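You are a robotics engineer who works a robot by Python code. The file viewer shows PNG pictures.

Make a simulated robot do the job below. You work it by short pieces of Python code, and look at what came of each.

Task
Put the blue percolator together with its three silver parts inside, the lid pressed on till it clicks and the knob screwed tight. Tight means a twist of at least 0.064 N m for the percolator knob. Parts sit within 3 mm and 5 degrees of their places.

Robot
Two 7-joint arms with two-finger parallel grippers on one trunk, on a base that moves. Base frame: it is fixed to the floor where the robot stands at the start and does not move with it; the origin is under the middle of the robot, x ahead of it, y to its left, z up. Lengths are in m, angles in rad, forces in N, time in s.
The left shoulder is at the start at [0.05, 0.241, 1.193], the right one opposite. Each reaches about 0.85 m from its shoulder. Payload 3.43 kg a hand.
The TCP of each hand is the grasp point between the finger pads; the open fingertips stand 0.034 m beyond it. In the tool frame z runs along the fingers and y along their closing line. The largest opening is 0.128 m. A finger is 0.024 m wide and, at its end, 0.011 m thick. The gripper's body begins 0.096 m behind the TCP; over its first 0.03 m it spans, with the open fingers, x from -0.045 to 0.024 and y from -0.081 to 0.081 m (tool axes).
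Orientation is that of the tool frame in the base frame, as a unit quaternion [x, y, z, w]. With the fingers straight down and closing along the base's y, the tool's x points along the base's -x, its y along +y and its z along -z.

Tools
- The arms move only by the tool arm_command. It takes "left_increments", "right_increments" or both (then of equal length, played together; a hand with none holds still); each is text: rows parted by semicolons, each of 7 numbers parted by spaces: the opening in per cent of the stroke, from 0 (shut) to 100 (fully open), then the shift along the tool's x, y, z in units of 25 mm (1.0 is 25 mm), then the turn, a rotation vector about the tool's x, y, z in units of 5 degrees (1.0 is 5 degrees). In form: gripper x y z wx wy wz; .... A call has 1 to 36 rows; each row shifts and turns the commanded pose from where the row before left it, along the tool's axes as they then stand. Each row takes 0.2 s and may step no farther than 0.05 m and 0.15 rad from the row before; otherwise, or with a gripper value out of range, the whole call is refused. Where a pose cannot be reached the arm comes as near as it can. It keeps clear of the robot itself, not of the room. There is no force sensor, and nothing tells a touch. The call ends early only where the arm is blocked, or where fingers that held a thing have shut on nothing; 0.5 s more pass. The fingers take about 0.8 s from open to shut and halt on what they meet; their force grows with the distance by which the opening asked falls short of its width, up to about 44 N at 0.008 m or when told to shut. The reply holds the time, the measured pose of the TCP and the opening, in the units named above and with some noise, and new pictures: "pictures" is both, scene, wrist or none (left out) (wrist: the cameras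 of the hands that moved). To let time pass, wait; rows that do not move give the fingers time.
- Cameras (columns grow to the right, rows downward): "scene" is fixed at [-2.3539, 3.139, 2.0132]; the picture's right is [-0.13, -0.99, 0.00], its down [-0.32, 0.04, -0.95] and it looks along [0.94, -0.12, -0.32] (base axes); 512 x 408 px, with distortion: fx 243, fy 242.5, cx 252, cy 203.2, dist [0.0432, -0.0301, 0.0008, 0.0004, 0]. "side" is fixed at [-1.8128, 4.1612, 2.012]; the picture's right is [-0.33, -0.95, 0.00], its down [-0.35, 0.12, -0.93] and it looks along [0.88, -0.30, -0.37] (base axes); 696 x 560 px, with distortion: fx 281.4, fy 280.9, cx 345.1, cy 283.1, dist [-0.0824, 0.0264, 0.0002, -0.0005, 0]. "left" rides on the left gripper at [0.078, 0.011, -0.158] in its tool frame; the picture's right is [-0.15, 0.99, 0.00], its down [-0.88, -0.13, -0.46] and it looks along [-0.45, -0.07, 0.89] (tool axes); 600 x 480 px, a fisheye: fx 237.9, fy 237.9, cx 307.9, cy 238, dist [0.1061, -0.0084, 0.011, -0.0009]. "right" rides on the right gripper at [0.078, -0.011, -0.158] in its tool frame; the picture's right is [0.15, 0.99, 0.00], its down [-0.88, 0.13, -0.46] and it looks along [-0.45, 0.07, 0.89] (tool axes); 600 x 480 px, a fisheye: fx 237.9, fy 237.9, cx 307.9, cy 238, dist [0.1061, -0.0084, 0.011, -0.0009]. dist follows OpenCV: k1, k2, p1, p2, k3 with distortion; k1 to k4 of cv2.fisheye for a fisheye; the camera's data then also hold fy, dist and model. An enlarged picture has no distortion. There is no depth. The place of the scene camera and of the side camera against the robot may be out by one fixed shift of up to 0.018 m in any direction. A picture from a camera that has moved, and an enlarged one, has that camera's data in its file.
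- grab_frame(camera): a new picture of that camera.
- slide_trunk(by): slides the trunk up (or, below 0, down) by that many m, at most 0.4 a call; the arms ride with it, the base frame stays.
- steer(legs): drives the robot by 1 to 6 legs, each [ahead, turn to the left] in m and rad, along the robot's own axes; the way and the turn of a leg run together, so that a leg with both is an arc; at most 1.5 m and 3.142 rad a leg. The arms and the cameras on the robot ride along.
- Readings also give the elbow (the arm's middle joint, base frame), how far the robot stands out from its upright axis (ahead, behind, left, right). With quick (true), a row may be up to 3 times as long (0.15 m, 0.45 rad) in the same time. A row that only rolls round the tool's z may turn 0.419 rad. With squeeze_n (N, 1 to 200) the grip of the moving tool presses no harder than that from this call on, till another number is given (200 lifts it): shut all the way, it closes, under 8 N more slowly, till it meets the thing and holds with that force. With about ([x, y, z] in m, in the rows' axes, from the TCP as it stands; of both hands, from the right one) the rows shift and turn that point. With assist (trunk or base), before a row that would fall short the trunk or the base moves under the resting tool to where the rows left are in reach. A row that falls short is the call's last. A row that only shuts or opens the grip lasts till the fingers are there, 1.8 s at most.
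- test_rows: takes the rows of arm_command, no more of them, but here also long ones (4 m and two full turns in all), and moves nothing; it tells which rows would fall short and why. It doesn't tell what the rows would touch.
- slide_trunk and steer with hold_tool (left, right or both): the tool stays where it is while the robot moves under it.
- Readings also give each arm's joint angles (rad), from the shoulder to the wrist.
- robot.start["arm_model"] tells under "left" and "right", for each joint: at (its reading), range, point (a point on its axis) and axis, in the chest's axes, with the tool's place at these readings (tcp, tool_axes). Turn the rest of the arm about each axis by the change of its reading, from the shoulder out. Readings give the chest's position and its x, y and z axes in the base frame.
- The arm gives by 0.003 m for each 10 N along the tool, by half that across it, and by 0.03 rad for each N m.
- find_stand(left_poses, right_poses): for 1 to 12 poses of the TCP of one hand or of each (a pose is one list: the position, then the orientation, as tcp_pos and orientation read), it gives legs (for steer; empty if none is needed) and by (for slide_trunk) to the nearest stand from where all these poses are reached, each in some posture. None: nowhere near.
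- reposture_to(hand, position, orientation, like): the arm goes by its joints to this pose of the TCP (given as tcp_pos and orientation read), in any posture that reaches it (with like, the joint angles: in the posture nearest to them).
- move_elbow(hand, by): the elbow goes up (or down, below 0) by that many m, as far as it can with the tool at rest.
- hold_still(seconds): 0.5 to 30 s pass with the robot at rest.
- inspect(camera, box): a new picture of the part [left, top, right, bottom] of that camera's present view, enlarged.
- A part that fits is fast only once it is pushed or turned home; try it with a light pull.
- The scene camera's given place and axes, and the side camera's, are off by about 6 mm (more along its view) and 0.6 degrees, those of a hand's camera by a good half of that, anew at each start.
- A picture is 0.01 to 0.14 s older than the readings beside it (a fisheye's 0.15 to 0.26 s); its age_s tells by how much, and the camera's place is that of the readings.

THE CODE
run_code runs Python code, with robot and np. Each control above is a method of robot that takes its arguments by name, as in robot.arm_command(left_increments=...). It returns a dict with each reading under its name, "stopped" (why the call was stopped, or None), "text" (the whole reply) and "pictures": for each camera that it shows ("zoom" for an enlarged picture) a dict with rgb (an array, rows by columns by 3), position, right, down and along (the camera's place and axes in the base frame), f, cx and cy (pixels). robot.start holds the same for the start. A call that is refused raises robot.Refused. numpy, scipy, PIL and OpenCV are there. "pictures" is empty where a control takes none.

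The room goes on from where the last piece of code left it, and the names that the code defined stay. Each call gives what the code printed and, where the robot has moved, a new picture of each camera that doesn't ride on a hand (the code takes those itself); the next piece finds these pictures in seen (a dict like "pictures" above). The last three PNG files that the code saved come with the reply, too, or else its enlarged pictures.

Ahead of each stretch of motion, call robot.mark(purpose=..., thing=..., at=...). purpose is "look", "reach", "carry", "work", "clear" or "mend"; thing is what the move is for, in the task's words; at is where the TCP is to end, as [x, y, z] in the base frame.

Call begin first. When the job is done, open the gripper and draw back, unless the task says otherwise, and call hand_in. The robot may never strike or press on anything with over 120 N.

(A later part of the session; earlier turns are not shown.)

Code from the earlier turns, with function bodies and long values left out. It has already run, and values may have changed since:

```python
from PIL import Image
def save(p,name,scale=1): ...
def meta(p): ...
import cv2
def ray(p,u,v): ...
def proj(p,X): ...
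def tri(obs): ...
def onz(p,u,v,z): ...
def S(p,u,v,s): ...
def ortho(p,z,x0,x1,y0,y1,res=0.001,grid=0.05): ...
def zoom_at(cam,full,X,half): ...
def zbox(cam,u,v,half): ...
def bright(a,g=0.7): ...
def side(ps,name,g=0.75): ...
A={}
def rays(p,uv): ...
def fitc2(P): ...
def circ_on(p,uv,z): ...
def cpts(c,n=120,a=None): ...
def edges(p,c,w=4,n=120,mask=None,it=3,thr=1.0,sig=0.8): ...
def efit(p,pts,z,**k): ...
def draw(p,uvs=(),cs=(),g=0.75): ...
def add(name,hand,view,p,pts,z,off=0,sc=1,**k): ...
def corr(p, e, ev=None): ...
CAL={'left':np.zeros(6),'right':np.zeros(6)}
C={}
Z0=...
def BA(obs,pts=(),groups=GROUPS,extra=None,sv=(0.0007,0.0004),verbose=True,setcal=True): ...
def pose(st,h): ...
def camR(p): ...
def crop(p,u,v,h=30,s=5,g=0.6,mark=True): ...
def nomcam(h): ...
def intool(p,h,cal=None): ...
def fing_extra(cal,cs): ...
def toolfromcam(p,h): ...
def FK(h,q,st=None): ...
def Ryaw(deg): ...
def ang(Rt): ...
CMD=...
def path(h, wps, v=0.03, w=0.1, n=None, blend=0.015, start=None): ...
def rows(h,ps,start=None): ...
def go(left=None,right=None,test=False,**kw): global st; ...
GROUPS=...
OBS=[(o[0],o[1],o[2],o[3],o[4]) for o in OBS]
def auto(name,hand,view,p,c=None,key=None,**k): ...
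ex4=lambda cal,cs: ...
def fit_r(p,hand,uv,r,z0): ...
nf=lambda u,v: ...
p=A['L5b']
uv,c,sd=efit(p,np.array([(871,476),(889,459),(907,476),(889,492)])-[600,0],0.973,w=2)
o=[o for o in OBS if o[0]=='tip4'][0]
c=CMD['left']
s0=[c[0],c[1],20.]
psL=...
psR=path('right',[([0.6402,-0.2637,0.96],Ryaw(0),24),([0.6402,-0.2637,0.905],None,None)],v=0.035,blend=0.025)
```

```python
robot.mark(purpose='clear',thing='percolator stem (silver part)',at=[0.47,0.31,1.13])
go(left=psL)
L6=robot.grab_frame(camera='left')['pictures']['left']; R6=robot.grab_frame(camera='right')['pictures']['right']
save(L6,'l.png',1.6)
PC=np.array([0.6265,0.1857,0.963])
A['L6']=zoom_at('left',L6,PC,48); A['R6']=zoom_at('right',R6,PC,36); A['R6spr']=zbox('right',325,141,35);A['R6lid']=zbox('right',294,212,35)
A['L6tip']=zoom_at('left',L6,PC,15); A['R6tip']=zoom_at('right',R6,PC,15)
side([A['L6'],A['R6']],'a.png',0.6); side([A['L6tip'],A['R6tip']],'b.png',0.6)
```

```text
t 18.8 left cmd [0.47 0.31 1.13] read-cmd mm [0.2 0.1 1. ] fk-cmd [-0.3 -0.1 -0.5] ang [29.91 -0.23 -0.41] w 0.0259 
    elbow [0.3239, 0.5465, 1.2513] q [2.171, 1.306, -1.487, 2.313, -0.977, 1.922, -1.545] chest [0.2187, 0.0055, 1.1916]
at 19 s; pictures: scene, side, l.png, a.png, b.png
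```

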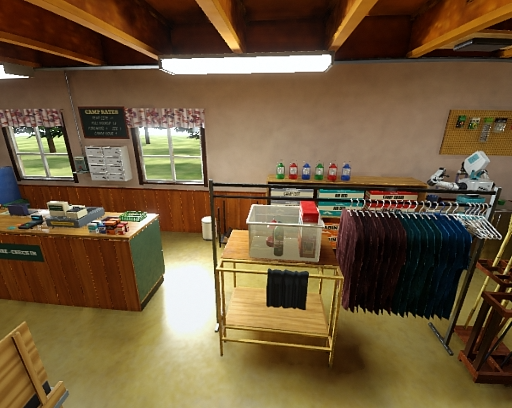

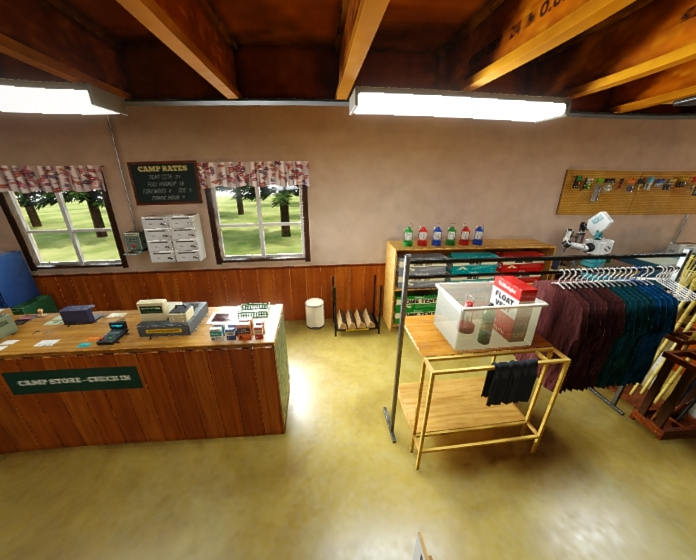

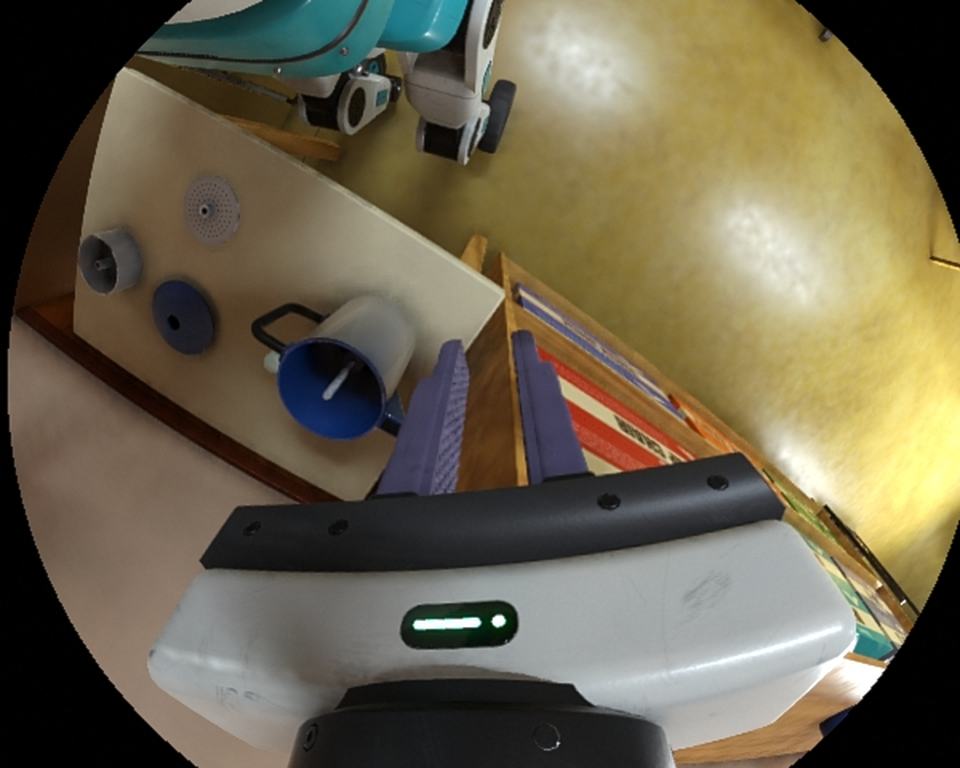

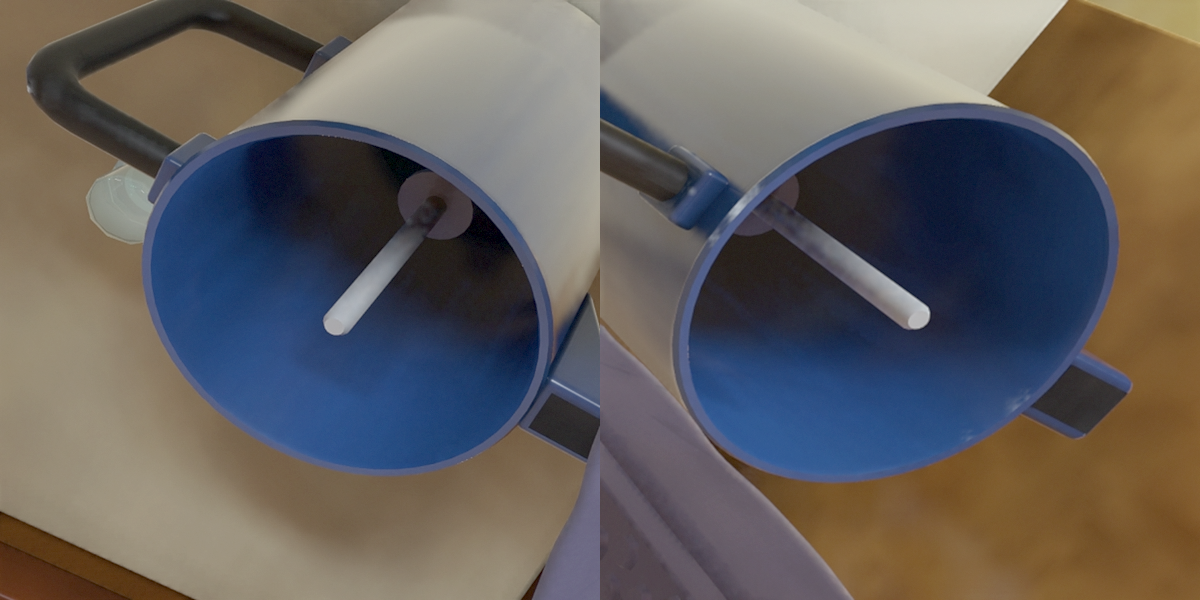

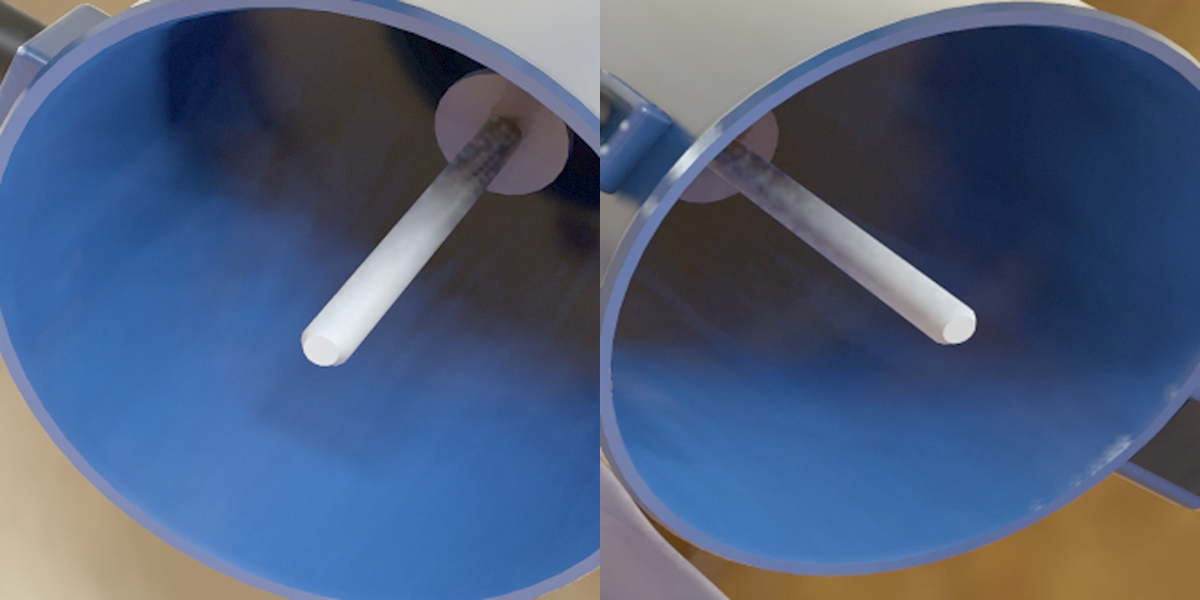

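```python
Z0.update(tip6=0.973,collar6=0.888)
u1=add('potin','left','L6',A['L6'],[(151,265),(200,166),(300,134),(450,182),(539,335),(500,428),(390,469),(240,417)],0.963,w=2.5,n=160)
u2=add('potin','right','R6',A['R6'],[(689,355),(745,218),(850,143),(975,118),(1109,235),(1050,370),(950,443),(835,474)],0.963,off=600,w=2.5,n=160)
u3=add('tip6','left','L6',A['L6tip'],[(305,349),(320,335),(339,352),(324,366)],0.973,w=2,thr=0.3)
u4=add('tip6','right','R6',A['R6tip'],[(943,331),(961,315),(975,327),(957,343)],0.973,off=600,w=2,thr=0.3)
u5=add('collar6','left','L6',A['L6tip'],[(435,125),(470,76),(460,172),(515,195),(569,145)],0.888,w=2.5,mask=lambda u,v:v>70+(u-480)*0.7)
A['L6spr']=zoom_at('left',L6,C['spr'][:3],28); A['L6lid']=zoom_at('left',L6,C['lid'][:3],28)
auto('spr','left','L6',A['L6spr'],w=7); auto('lid','left','L6',A['L6lid'],w=7)
auto('spr','right','R6',A['R6spr'],w=7); auto('lid','right','R6',A['R6lid'],w=7)
OBS=[o for o in OBS if not(o[2]=='L5')]
_=BA(OBS,groups=GROUPS+[['tip6','collar6']],extra=ex4,sv=(0.001,0.0005),verbose=1); print(_[1])
robot.mark(purpose='reach',thing='percolator basket (silver part)',at=[0.6402,-0.2637,0.851])
go(right=psR)
R7=robot.grab_frame(camera='right')['pictures']['right']
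A['R7']=zoom_at('right',R7,C['basrim'][:3],62)
Image.fromarray(np.concatenate([draw(A['L6'],[u1]),draw(A['R6'],[u2])],1)).save('a.png'); side([A['R7'],A['L6lid']],'b.png'); save(R7,'r.png',1.6)
```

```text
potin L6 [0.6293 0.1919 0.963  0.0573] 156 sd 0.08 mm
potin R6 [0.6267 0.1902 0.963  0.0578] 158 sd 0.14 mm
tip6 L6 [0.6281 0.1917 0.973  0.0028] 113 sd 0.05 mm
tip6 R6 [0.6253 0.1901 0.973  0.0029] 107 sd 0.05 mm
collar6 L6 [0.6276 0.192  0.888  0.0131] 80 sd 0.06 mm
spr L6 [ 0.5302 -0.0881  0.801   0.0482] 118 sd 0.08 mm
lid L6 [ 0.7062 -0.1226  0.8074  0.0625] 67 sd 0.45 mm
spr R6 [ 0.5235 -0.0905  0.801   0.0483] 120 sd 0.08 mm
lid R6 [ 0.7006 -0.1259  0.8074  0.0621] 120 sd 0.27 mm
cost 498.3063937498888
left [ 0.0018  0.0002  0.0018  0.0018 -0.0038 -0.0066] +- [0.0007 0.0007 0.0008 0.0002 0.0006 0.0014]
right [ 0.     -0.0035 -0.0049  0.0006 -0.0007 -0.0018] +- [0.0008 0.0008 0.0008 0.0002 0.0006 0.0014]
basrim [ 0.6383 -0.2646  0.849   0.0472] +- [0.0006 0.0004 0.0014 0.0001]
collar [0.8299 0.1251 0.8859 0.013 ] +- [0.0007 0.0003 0.0015 0.    ]
collar4 [0.6228 0.1868 1.078  0.013 ] +- [0.0006 0.0003 0.0015 0.0001]
collar6 [0.6227 0.1874 0.8876 0.0132] +- [0.0006 0.0003 0.0014 0.    ]
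foot [0.8299 0.1252 0.8013 0.0513] +- [0.0007 0.0003 0.0015 0.0001]
foot4 [0.6235 0.1866 0.9934 0.0514] +- [0.0006 0.0003 0.0014 0.0001]
hub [ 0.5224 -0.0926  0.8129  0.0091] +- [0.0006 0.0003 0.0015 0.    ]
hubin [ 0.5224 -0.0926  0.813   0.0047] +- [0.0006 0.0003 0.0015 0.    ]
lid [ 0.6995 -0.1274  0.808   0.0622] +- [0.0006 0.0003 0.0015 0.0001]
lidhole [ 0.6994 -0.1274  0.827   0.013 ] +- [0.0006 0.0003 0.0015 0.    ]
potbase [0.624  0.1872 0.8021 0.0599] +- [0.0006 0.0003 0.0017 0.0002]
potfloor [0.624  0.1872 0.803  0.0563] +- [0.0006 0.0003 0.0018 0.0004]
potin [0.6239 0.1873 0.9645 0.0574] +- [0.0006 0.0003 0.0014 0.0001]
potrim [0.624  0.1872 0.9628 0.061 ] +- [0.0006 0.0003 0.0014 0.0001]
spr [ 0.5224 -0.0926  0.802   0.0483] +- [0.0006 0.0003 0.0015 0.0001]
tip [0.8299 0.1251 0.9716 0.0028] +- [0.0007 0.0003 0.0015 0.    ]
tip4 [0.6237 0.1867 1.1636 0.0028] +- [0.0007 0.0003 0.0014 0.    ]
tip6 [0.6226 0.1873 0.9745 0.0028] +- [0.0006 0.0003 0.0014 0.    ]
tube [ 0.6382 -0.2646  0.848   0.0071] +- [0.0006 0.0004 0.0015 0.    ]
tubein [ 0.6383 -0.2646  0.848   0.0046] +- [0.0006 0.0004 0.0014 0.    ]
{'L1': array([-0.0002, -0.0018, -0.0022,  0.0017, -0.0008, -0.0016]), 'L2': array([ 0.0009, -0.0009,  0.0004,  0.0016,  0.0006,  0.0007]), 'L4': array([-0.0011,  0.0004,  0.0001,  0.0003,  0.0013, -0.0002]), 'L6': array([-0.0002,  0.002 ,  0.0019, -0.0038, -0.0004,  0.0001]), 'R0': array([ 0.0013, -0.0003, -0.0001, -0.0001, -0.0006, -0.0002]), 'R1': array([ 0.0008,  0.0001, -0.0009,  0.0005, -0.0009, -0.0008]), 'R4': array([-0.0005,  0.    , -0.0002,  0.0002, -0.0008,  0.0007]), 'R6': array([ 0.0004,  0.0006,  0.0003,  0.0001, -0.0001,  0.0006])}
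t 21.6 right cmd [ 0.6402 -0.2637  0.905 ] read-cmd mm [-0.5 -0.5 -0.7] fk-cmd [ 0.1 -0.9 -0. ] ang [0.23 0.   0.11] w 0.0318 
    elbow [0.4488, -0.4902, 1.1818] q [1.538, 1.114, -1.703, 2.0, 1.491, -1.428, 0.944] chest [0.2192, 0.0048, 1.1924]
at 22 s; pictures: scene, side, a.png, b.png, r.png
```

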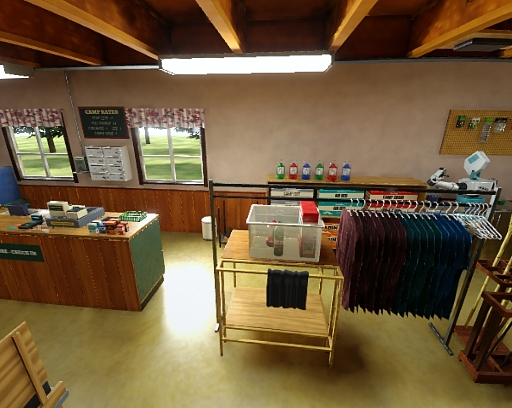

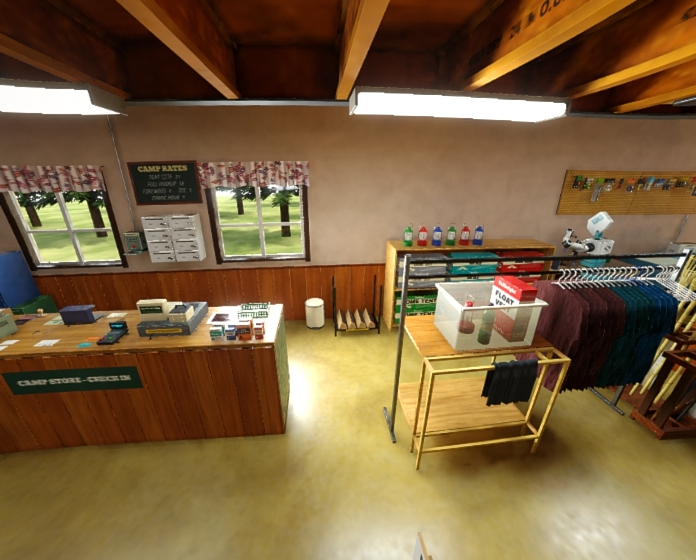

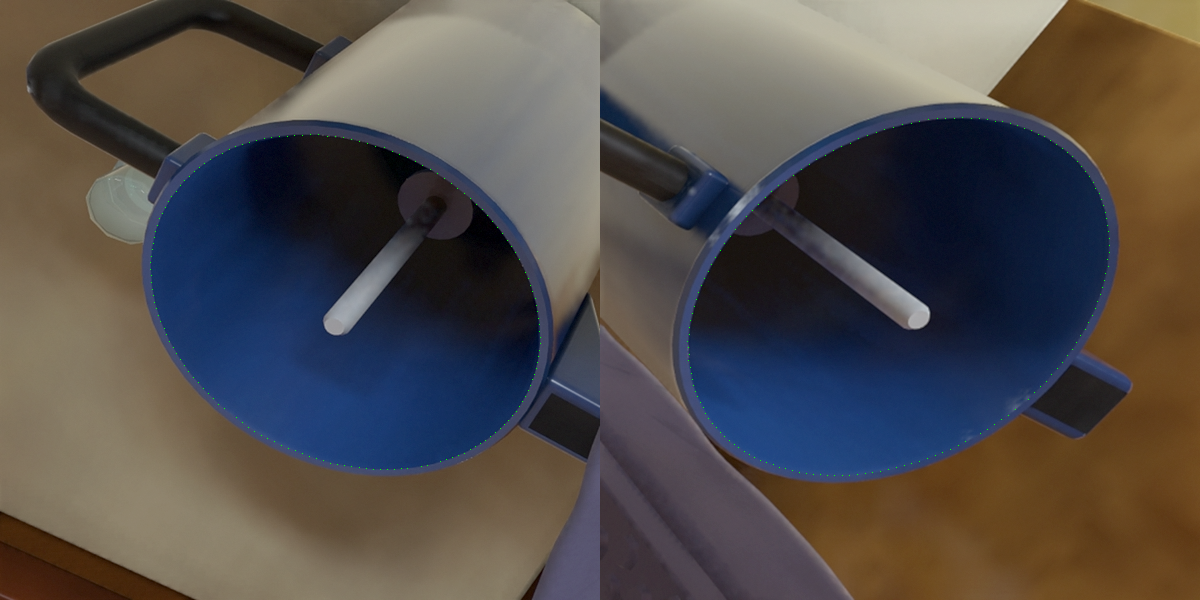

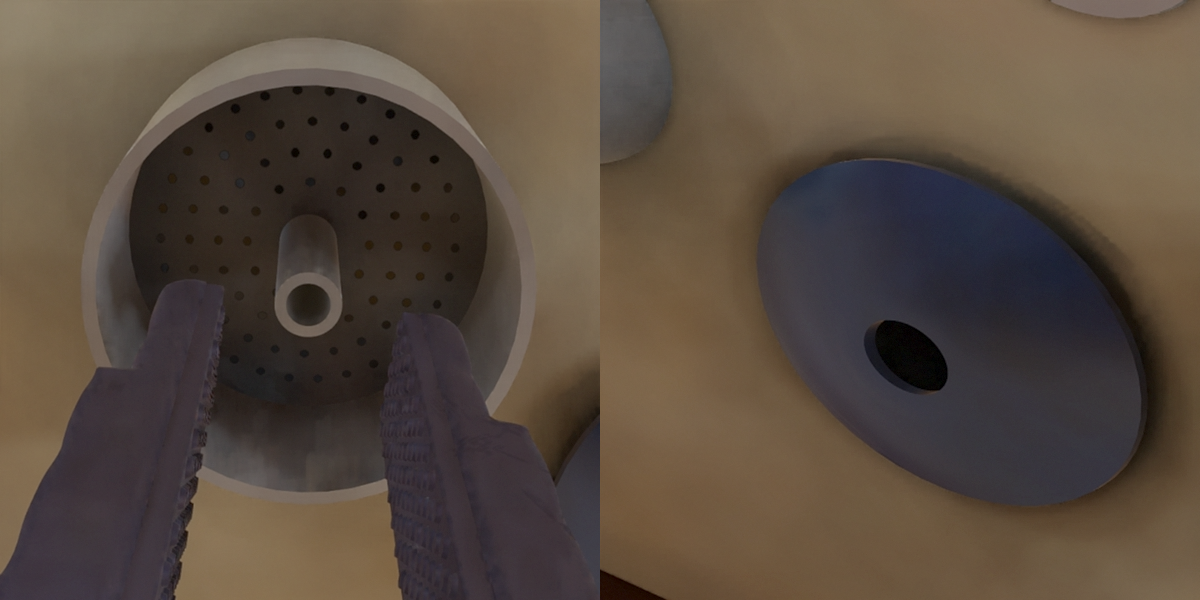

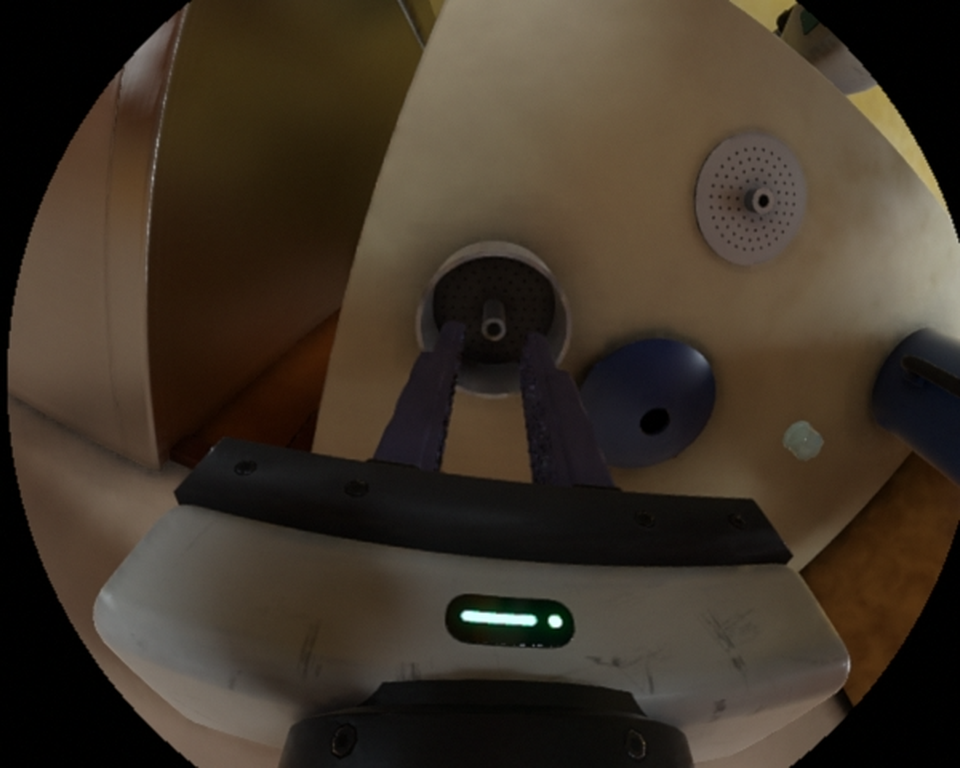

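```python
nf=lambda u,v: v<350 or (215<u<380)
u1=add('basrim','right','R7',A['R7'],[(82,280),(130,150),(310,68),(480,142),(536,290),(310,503)],0.848,w=3,mask=nf)
u2=add('tube','right','R7',A['R7'],[(275,304),(308,271),(342,304),(308,337)],0.847,w=2.5)
u3=add('tubein','right','R7',A['R7'],[(286,305),(308,284),(330,305),(308,326)],0.847,w=2.5)
A['R7spr']=zoom_at('right',R7,C['spr'][:3],48); A['R7lid']=zoom_at('right',R7,C['lid'][:3],52); A['R7knob']=zbox('right',502,275,18)
auto('spr','right','R7',A['R7spr'],w=9); auto('hubin','right','R7',A['R7spr'],w=7); auto('lidhole','right','R7',A['R7lid'],w=5)
OBS=[o for o in OBS if not(o[2]=='L6' and o[0]=='lid')]
cal,ev,cs=BA(OBS,groups=GROUPS+[['tip6','collar6']],extra=ex4,sv=(0.0025,0.0015),verbose=1)
for v in ev: print(v,ev[v])
print('tube in tool',end=' ')
q=corr(A['R7'],CAL['right'],ev['R7']); n_=intool(A['R7'],'right')
def truetool(q,h):
    n_=intool(q,h); Rt=camR(q)@camR(n_).T; return q['position']-Rt@n_['position'],Rt
t,Rt=truetool(q,'right'); print(t,ang(Rt),C['tube'][:3]-t)
side([A['R7lid'],A['R7knob']],'a.png')
```

```text
basrim R7 [ 0.6377 -0.2632  0.848   0.0469] 79 sd 0.06 mm
tube R7 [ 0.6377 -0.2632  0.847   0.007 ] 107 sd 0.04 mm
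tubein R7 [ 0.6377 -0.2633  0.847   0.0046] 118 sd 0.04 mm
spr R7 [ 0.5233 -0.0924  0.802   0.0479] 118 sd 0.09 mm
hubin R7 [ 0.5233 -0.0925  0.813   0.0047] 120 sd 0.05 mm
lidhole R7 [ 0.6986 -0.1275  0.827   0.0129] 105 sd 0.07 mm
cost 255.42044957817842
left [ 0.0018 -0.0017  0.0022  0.0021 -0.0033 -0.0026] +- [0.0013 0.0014 0.0012 0.0003 0.0006 0.0015]
right [ 0.0012 -0.0022 -0.0043  0.0002  0.0003  0.0014] +- [0.0012 0.0013 0.0011 0.0003 0.0006 0.0014]
basrim [ 0.6398 -0.2639  0.8468  0.0472] +- [0.0009 0.0008 0.0018 0.0001]
collar [0.8308 0.1252 0.8836 0.013 ] +- [0.0011 0.0007 0.0018 0.    ]
collar4 [0.6245 0.1866 1.0755 0.013 ] +- [0.0009 0.0007 0.0016 0.0001]
collar6 [0.624  0.1869 0.8868 0.0131] +- [0.0009 0.0007 0.0018 0.    ]
foot [0.8308 0.1252 0.7993 0.0512] +- [0.0011 0.0007 0.0018 0.0001]
foot4 [0.6249 0.1863 0.9912 0.0513] +- [0.0009 0.0007 0.0016 0.0001]
hub [ 0.524  -0.0922  0.8109  0.0091] +- [0.0008 0.0006 0.0018 0.    ]
hubin [ 0.524  -0.0923  0.8108  0.0047] +- [0.0008 0.0006 0.0018 0.    ]
lid [ 0.7009 -0.1268  0.8061  0.062 ] +- [0.0009 0.0006 0.0018 0.0001]
lidhole [ 0.7008 -0.1269  0.8249  0.013 ] +- [0.0009 0.0006 0.0018 0.    ]
potbase [0.6254 0.187  0.8003 0.0598] +- [0.0009 0.0007 0.002  0.0002]
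potfloor [0.6254 0.187  0.801  0.0562] +- [0.0009 0.0007 0.0021 0.0004]
potin [0.6253 0.187  0.9624 0.0571] +- [0.0009 0.0007 0.0017 0.0001]
potrim [0.6254 0.1869 0.9607 0.0608] +- [0.0009 0.0007 0.0017 0.0001]
spr [ 0.524  -0.0922  0.7998  0.0482] +- [0.0008 0.0006 0.0018 0.0001]
tip [0.8308 0.1251 0.969  0.0028] +- [0.0011 0.0007 0.0017 0.    ]
tip4 [0.6257 0.1866 1.1609 0.0028] +- [0.001  0.0008 0.0016 0.    ]
tip6 [0.624  0.1869 0.9725 0.0028] +- [0.0009 0.0007 0.0016 0.    ]
tube [ 0.6397 -0.2639  0.8458  0.0071] +- [0.0009 0.0008 0.0018 0.    ]
tubein [ 0.6398 -0.2639  0.8458  0.0046] +- [0.0009 0.0008 0.0018 0.    ]
L1 [ 0.0004  0.0001 -0.0026  0.0014 -0.0008 -0.002 ]
L2 [ 0.0006  0.0011 -0.0006  0.0013 -0.0005 -0.0003]
L4 [ 0.0009  0.0008  0.0003  0.0003  0.0016 -0.001 ]
L6 [-0.0015 -0.0036  0.0063 -0.0035 -0.0004  0.0026]
R0 [ 0.0006 -0.0006 -0.0001 -0.0004 -0.0008 -0.0009]
R1 [ 0.0002 -0.0011 -0.0018  0.001  -0.0013 -0.0006]
R4 [-0.001  -0.0001 -0.0012  0.0001 -0.0011  0.0011]
R6 [ 0.0014 -0.0002 -0.0014  0.0004  0.0005  0.0011]
R7 [ 0.0002  0.0015  0.0002 -0.0009  0.0014 -0.0008]
tube in tool [ 0.6412 -0.2644  0.9058] [0.2101 0.0669 0.1944] [-0.0015  0.0005 -0.0599]
at 22 s; pictures: a.png
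```

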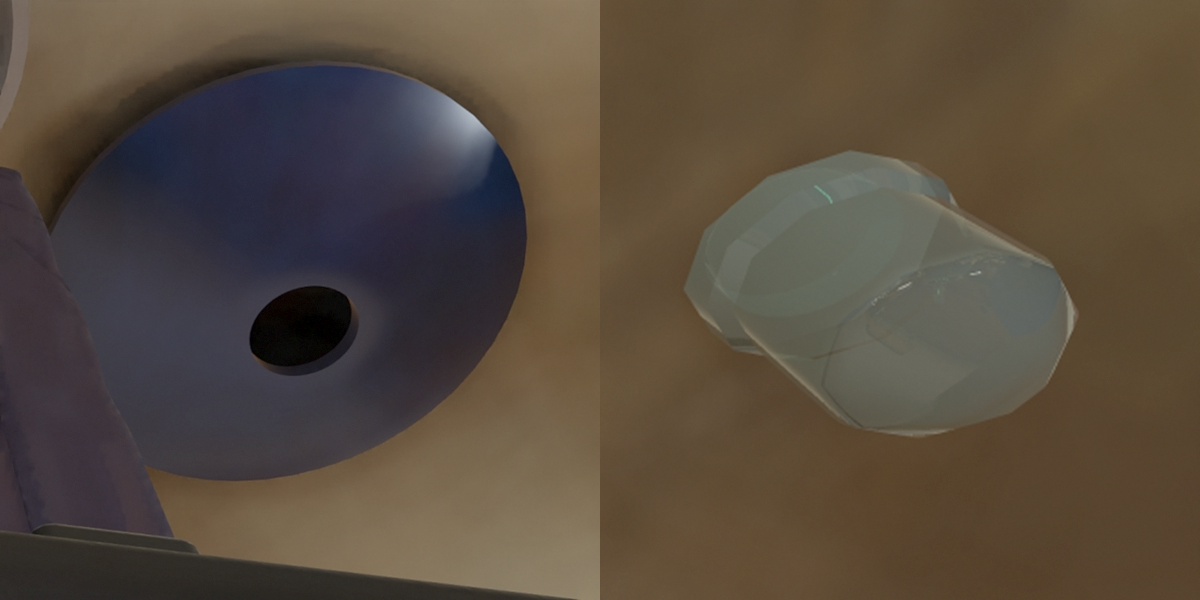

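```python
ps=path('right',[([0.6388,-0.2633,0.847],None,None)],v=0.022)
ps+=[(ps[-1][0],ps[-1][1],0.)]
go(right=ps,squeeze_n=25)
R8=robot.grab_frame(camera='right')['pictures']['right']
A['R8']=zoom_at('right',R8,C['basrim'][:3],72)
side([A['R8']],'a.png')
```

```text
t 24.4 right cmd [ 0.6388 -0.2633  0.847 ] read-cmd mm [-0.8 -0.8  0.7] fk-cmd [-0.  -0.8  0.1] ang [0.23 0.   0.11] w 0.013 
    elbow [0.4548, -0.4898, 1.1636] q [1.415, 1.084, -1.745, 1.955, 1.382, -1.309, 0.951] chest [0.2192, 0.0048, 1.1924]
at 24 s; pictures: scene, side, a.png
```

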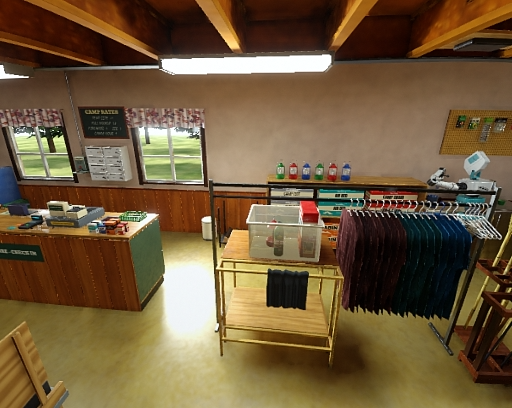

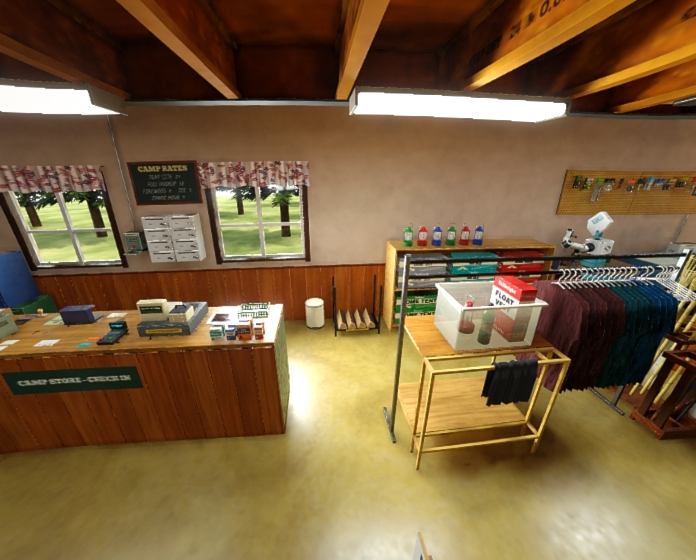

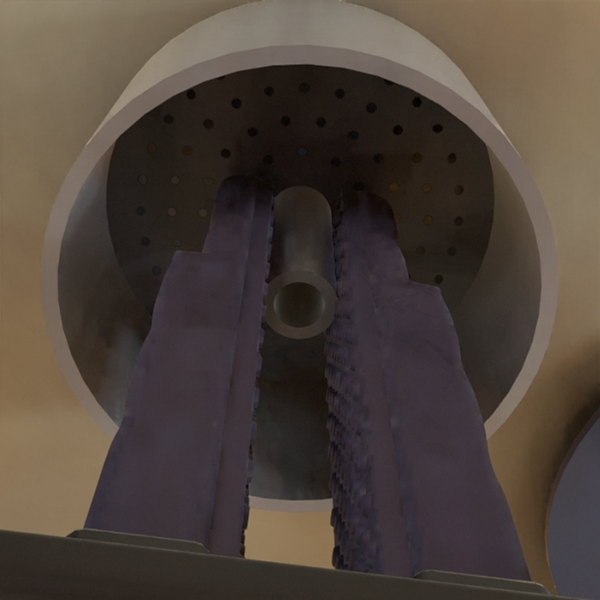

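```python
ps=path('right',[([0.6385,-0.26,0.90],None,None),([0.630,-0.02,1.046],None,None),([0.624,0.187,1.040],None,None)],v=0.035,blend=0.025)
for p_ in ps: print(p_[0])
go(right=ps+path('right',[([0.624,0.187,0.937],None,None)],start=ps[-1]),test=True)
```

```text
[ 0.6387 -0.2622  0.858 ]
[ 0.6385 -0.2587  0.8793]
[ 0.638  -0.2441  0.9055]
[ 0.637  -0.2185  0.925 ]
[ 0.636  -0.1898  0.9427]
[ 0.635  -0.1609  0.9603]
[ 0.634  -0.132   0.9779]
[ 0.6329 -0.1031  0.9954]
[ 0.6319 -0.0742  1.013 ]
[ 0.6309 -0.0451  1.0298]
[ 0.6299 -0.0147  1.0415]
[0.6289 0.0181 1.0445]
[0.6279 0.0518 1.0439]
[0.6269 0.0856 1.0429]
[0.626  0.1194 1.042 ]
[0.625  0.1532 1.041 ]
[0.6243 0.1757 1.0403]
[0.624 0.187 1.04 ]
every row is in reach
at 24 s; pictures: scene, side
```

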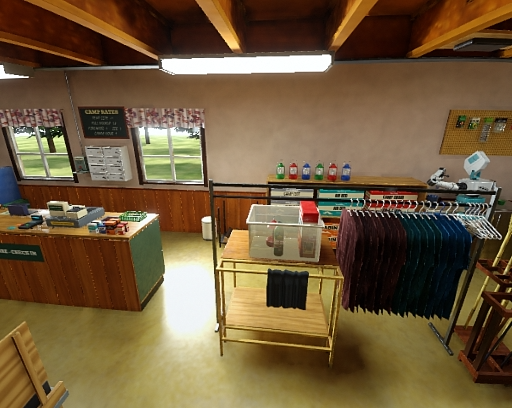

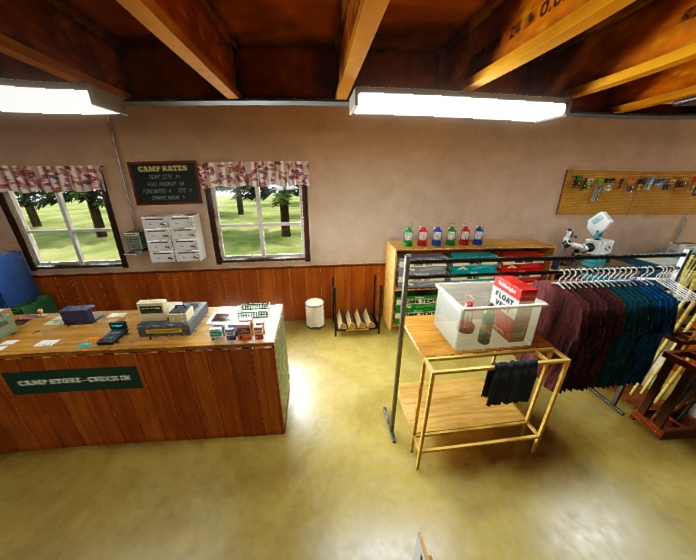

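```python
robot.mark(purpose='carry',thing='percolator basket (silver part)',at=[0.624,0.187,0.937])
go(right=ps)
R9=robot.grab_frame(camera='right')['pictures']['right']; L9=robot.grab_frame(camera='left')['pictures']['left']
A['R9']=zoom_at('right',R9,[0.624,0.187,1.01],85); A['L9']=zoom_at('left',L9,[0.624,0.187,0.99],55)
A['L9spr']=zoom_at('left',L9,C['spr'][:3],28); A['R9spr']=zoom_at('right',R9,C['spr'][:3],32); A['R9lid']=zoom_at('right',R9,C['lid'][:3],36); A['L9lid']=zoom_at('left',L9,C['lid'][:3],28)
side([A['R9'],A['L9']],'a.png'); save(R9,'r.png',1.6)
```

```text
t 28.5 right cmd [0.624 0.187 1.04 ] read-cmd mm [-0.3  0.7 -0.3] fk-cmd [-1.4  1.2 -0.5] ang [0.23 0.   0.11] w 0.013 
    elbow [0.5614, -0.1074, 1.2496] q [1.766, -0.305, -1.531, 1.052, 1.744, -1.644, 1.419] chest [0.2182, 0.0061, 1.1926]
at 28 s; pictures: scene, side, a.png, r.png
```

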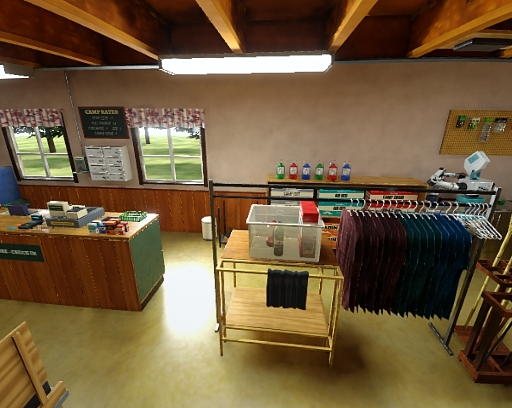

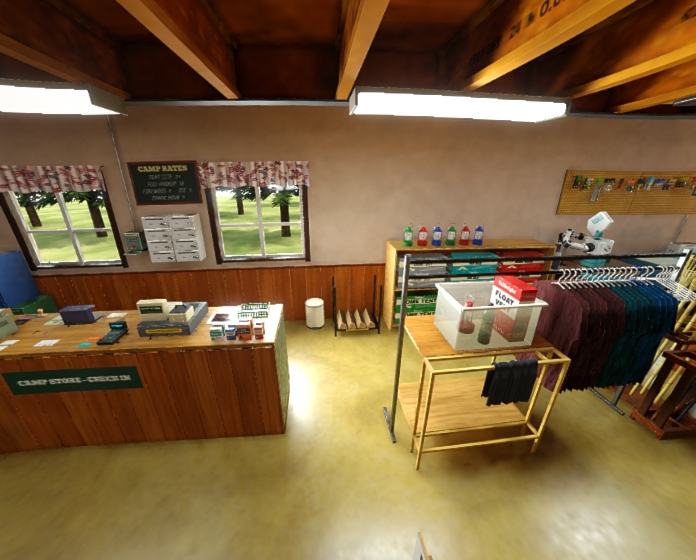

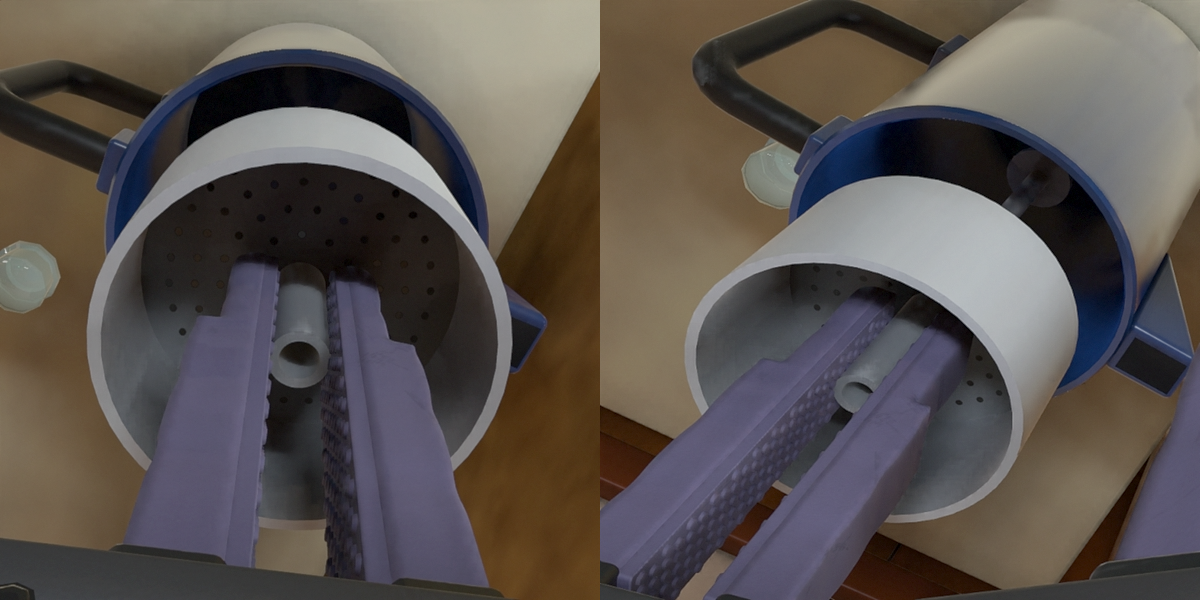

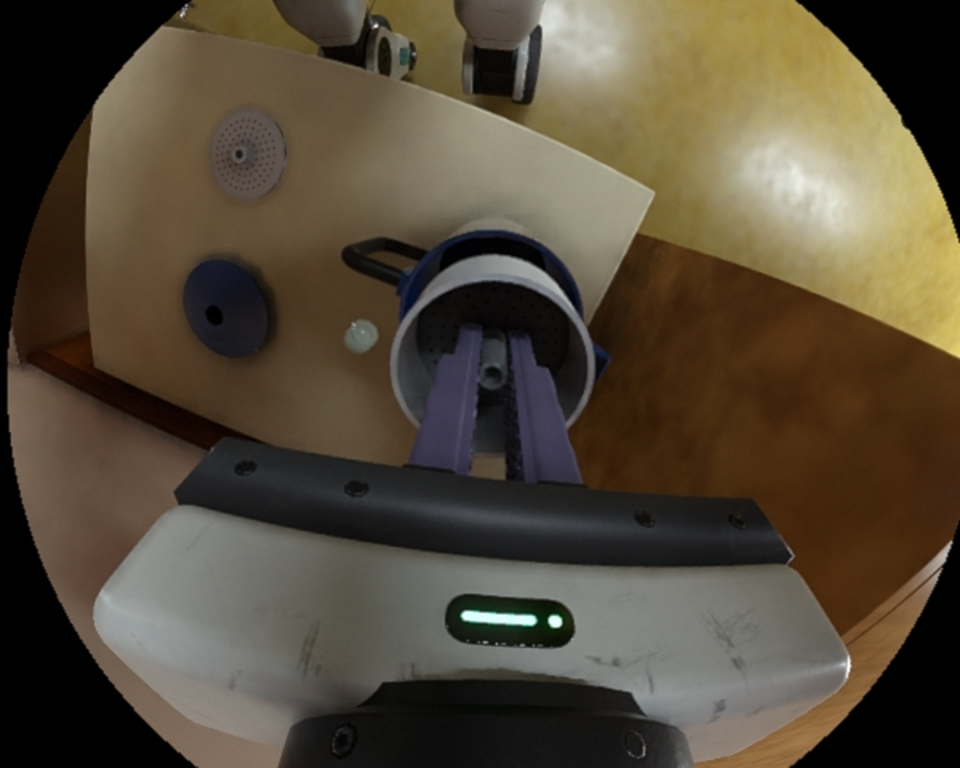

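```python
Z0.update(bastop9=1.039,basbot9=0.99)
def poly_out(*polys):
    ps=[np.array(p,np.float32) for p in polys]
    return lambda u,v: all(cv2.pointPolygonTest(p,(float(u),float(v)),True)<-4 for p in ps)
n0=len(OBS)
a1=add('bastop9','right','R9',A['R9'],[(87,330),(105,265),(300,147),(495,270),(512,335),(475,445),(130,450),(295,529)],1.039,w=2.5,mask=lambda u,v:(260<v<455) or (265<u<320 and v>400))
a2=add('basbot9','right','R9',A['R9'],[(190,148),(240,118),(305,107),(370,122),(415,153)],0.99,w=2.5,n=200,mask=lambda u,v:v<150)
a3=add('potin','right','R9',A['R9'],[(116,225),(140,152),(200,93),(300,65),(410,102),(470,175)],0.9624,w=3,n=200,mask=lambda u,v:v<200)
a4=add('potrim','right','R9',A['R9'],[(108,215),(165,100),(300,50),(410,84),(478,175)],0.9607,w=3,n=200,mask=lambda u,v:v<200 and u>140)
b1=add('bastop9','left','L9',A['L9'],[(685,355),(705,297),(800,253),(940,297),(1024,425),(1000,480),(910,522)],1.039,off=600,w=2.5,mask=lambda u,v:(u<110 and v<400) or (u>295 and v>440))
b2=add('basbot9','left','L9',A['L9'],[(835,191),(900,175),(990,200),(1050,255),(1078,325)],0.99,off=600,w=2.5,n=200,mask=lambda u,v:v<190+(u-235)*0.65)
b3=add('potin','left','L9',A['L9'],[(800,205),(840,143),(920,118),(1040,152),(1110,225),(1124,290),(1095,360)],0.9624,off=600,w=2.5,n=200,mask=lambda u,v:v<205+(u-200)*0.58)
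b4=add('collar6','left','L9',A['L9'],[(1006,175),(1030,150),(1070,185),(1048,206),(1015,193)],0.887,off=600,w=2.5,thr=0.3,mask=lambda u,v:(u<412 and v<185) or (u>435 and v>178))
auto('spr','left','L9',A['L9spr'],w=14); auto('spr','right','R9',A['R9spr'],w=14)
c1=auto('lid','right','R9',A['R9lid'],w=14)
Image.fromarray(np.concatenate([draw(A['R9'],[a1,a2,a3,a4]),draw(A['L9'],[b1,b2,b3,b4])],1)).resize((1800,900)).save('a.png')
ex9=lambda cal,cs:np.r_[ex4(cal,cs),(cs['bastop9'][3]-cs['basrim'][3])/5e-5,(cs['basbot9'][3]-cs['basrim'][3])/1e-4]
cal,ev,cs=BA(OBS,groups=GROUPS+[['tip6','collar6']],extra=ex9,sv=(0.0025,0.0015),verbose=2)
for v in ev: print(v,ev[v])
t,Rt=truetool(corr(A['R9'],CAL['right'],ev['R9']),'right'); print(t,ang(Rt))
```

```text
bastop9 R9 [0.6253 0.1865 1.039  0.0485] 46 sd 0.09 mm
basbot9 R9 [0.6244 0.1866 0.99   0.048 ] 44 sd 0.06 mm
potin R9 [0.628  0.1861 0.9624 0.0586] 67 sd 0.23 mm
potrim R9 [0.6263 0.1856 0.9607 0.0612] 64 sd 0.06 mm
bastop9 L9 [0.6299 0.1863 1.039  0.0474] 40 sd 0.11 mm
basbot9 L9 [0.6286 0.1868 0.99   0.0471] 75 sd 0.10 mm
potin L9 [0.6305 0.1853 0.9624 0.057 ] 104 sd 0.12 mm
collar6 L9 [0.6295 0.1853 0.887  0.013 ] 28 sd 0.00 mm
spr L9 [ 0.5296 -0.0926  0.7998  0.048 ] 119 sd 0.08 mm
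spr R9 [ 0.5235 -0.0913  0.7998  0.0479] 117 sd 0.14 mm
lid R9 [ 0.7001 -0.1272  0.8061  0.0615] 98 sd 0.25 mm
cost 390.12965144286653
   potrim L1 rms 0.18 mm;   potrim R1 rms 0.30 mm;   potin L1 rms 0.08 mm;   potin R1 rms 0.17 mm;   spr L1 rms 0.09 mm;   spr R1 rms 0.06 mm;   spr R0 rms 0.26 mm;   hub L1 rms 0.08 mm;   hub R1 rms 0.05 mm;   hubin L1 rms 0.05 mm;   hubin R1 rms 0.07 mm;   basrim L1 rms 0.12 mm;   basrim R1 rms 0.05 mm;   tube L1 rms 0.10 mm;   tube R1 rms 0.06 mm;   tubein L1 rms 0.09 mm;   tubein R1 rms 0.05 mm;   lid R1 rms 0.13 mm;   lidhole R1 rms 0.06 mm;   foot L1 rms 0.12 mm;   foot R1 rms 0.13 mm;   foot L2 rms 0.08 mm;   collar L2 rms 0.08 mm;   tip L2 rms 0.03 mm;   lid L2 rms 0.40 mm;   lidhole L2 rms 0.07 mm;   potin L2 rms 0.24 mm;   potrim L2 rms 0.22 mm;   spr L2 rms 0.13 mm;   hubin L2 rms 0.06 mm;   basrim L2 rms 0.11 mm;   tubein L2 rms 0.07 mm;   potbase L2 rms 0.08 mm;   potbase L1 rms 0.09 mm;   potfloor L2 rms 0.08 mm;   potrim L4 rms 0.09 mm;   foot4 L4 rms 0.09 mm;   collar4 L4 rms 0.09 mm;   tip4 L4 rms 0.10 mm;   foot4 R4 rms 0.15 mm;   spr R4 rms 0.07 mm;   lid R4 rms 0.21 mm;   potin L6 rms 0.09 mm;   potin R6 rms 0.08 mm;   tip6 L6 rms 0.05 mm;   tip6 R6 rms 0.05 mm;   collar6 L6 rms 0.07 mm;   spr L6 rms 0.06 mm;   spr R6 rms 0.07 mm;   lid R6 rms 0.26 mm;   basrim R7 rms 0.06 mm;   tube R7 rms 0.05 mm;   tubein R7 rms 0.04 mm;   spr R7 rms 0.07 mm;   hubin R7 rms 0.05 mm;   lidhole R7 rms 0.06 mm;   bastop9 R9 rms 0.12 mm;   basbot9 R9 rms 0.10 mm;   potin R9 rms 0.45 mm;   potrim R9 rms 0.12 mm;   bastop9 L9 rms 0.12 mm;   basbot9 L9 rms 0.12 mm;   potin L9 rms 0.20 mm;   collar6 L9 rms 0.08 mm;   spr L9 rms 0.08 mm;   spr R9 rms 0.09 mm;   lid R9 rms 0.22 mm;
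left [ 0.0017 -0.0019  0.0022  0.0022 -0.0033 -0.0024] +- [0.0012 0.0013 0.0011 0.0003 0.0006 0.0014]
right [ 0.0016 -0.0034 -0.0046  0.0005  0.0003  0.0015] +- [0.0011 0.0012 0.0011 0.0003 0.0006 0.0014]
basbot9 [0.6229 0.1877 0.9915 0.0472] +- [0.0008 0.0006 0.0016 0.0001]
basrim [ 0.6395 -0.2639  0.8476  0.0471] +- [0.0009 0.0008 0.0017 0.0001]
bastop9 [0.6233 0.1876 1.0411 0.0472] +- [0.0008 0.0006 0.0016 0.0001]
collar [0.8305 0.1244 0.8842 0.013 ] +- [0.001  0.0006 0.0018 0.    ]
collar4 [0.6246 0.186  1.0756 0.013 ] +- [0.0009 0.0006 0.0016 0.0001]
collar6 [0.6241 0.1861 0.8877 0.013 ] +- [0.0008 0.0006 0.0017 0.    ]
foot [0.8305 0.1244 0.8002 0.0511] +- [0.001  0.0006 0.0018 0.0001]
foot4 [0.625  0.1857 0.9916 0.0512] +- [0.0008 0.0006 0.0016 0.0001]
hub [ 0.5241 -0.0924  0.8117  0.0091] +- [0.0008 0.0006 0.0018 0.    ]
hubin [ 0.5241 -0.0924  0.8117  0.0047] +- [0.0008 0.0006 0.0018 0.    ]
lid [ 0.7006 -0.1271  0.8071  0.0618] +- [0.0009 0.0006 0.0018 0.0001]
lidhole [ 0.7005 -0.1271  0.8257  0.013 ] +- [0.0009 0.0006 0.0017 0.    ]
potbase [0.6255 0.1862 0.8014 0.0597] +- [0.0008 0.0006 0.002  0.0002]
potfloor [0.6254 0.1863 0.8015 0.0562] +- [0.0008 0.0006 0.002  0.0004]
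potin [0.6255 0.1863 0.963  0.057 ] +- [0.0008 0.0006 0.0016 0.0001]
potrim [0.6254 0.1862 0.9612 0.0608] +- [0.0008 0.0006 0.0016 0.0001]
spr [ 0.5241 -0.0924  0.8006  0.0481] +- [0.0008 0.0006 0.0018 0.0001]
tip [0.8305 0.1243 0.9695 0.0028] +- [0.001  0.0006 0.0017 0.    ]
tip4 [0.6259 0.186  1.1608 0.0028] +- [0.0009 0.0007 0.0016 0.    ]
tip6 [0.6241 0.1861 0.973  0.0028] +- [0.0008 0.0006 0.0016 0.    ]
tube [ 0.6395 -0.2638  0.8467  0.0071] +- [0.0009 0.0008 0.0017 0.    ]
tubein [ 0.6395 -0.2638  0.8466  0.0046] +- [0.0009 0.0008 0.0017 0.    ]
L1 [ 0.0003 -0.0003 -0.0019  0.001  -0.0005 -0.0017]
L2 [ 0.0005  0.0007  0.0001  0.0006 -0.0005 -0.0006]
L4 [ 0.0012  0.0004  0.0002 -0.0002  0.0018 -0.0008]
L6 [-0.0015 -0.005   0.0076 -0.0043 -0.0001  0.0033]
L9 [-0.0006  0.0015 -0.0028  0.0009 -0.0002 -0.0007]
R0 [ 0.0002 -0.0003 -0.     -0.0002 -0.0005 -0.0007]
R1 [-0.0004 -0.0004 -0.0008  0.0007 -0.0014 -0.0006]
R4 [-0.0017  0.0005 -0.0005 -0.0001 -0.0013  0.0012]
R6 [ 0.0015  0.0003 -0.0006  0.0002  0.0007  0.0012]
R7 [-0.0004  0.0016  0.0011 -0.0008  0.0014 -0.0014]
R9 [ 0.0027 -0.0018 -0.0041  0.0019 -0.0005  0.0005]
[0.6233 0.1876 1.0397] [ 0.2556  0.1952 -0.1028]
at 28 s; pictures: a.png
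```

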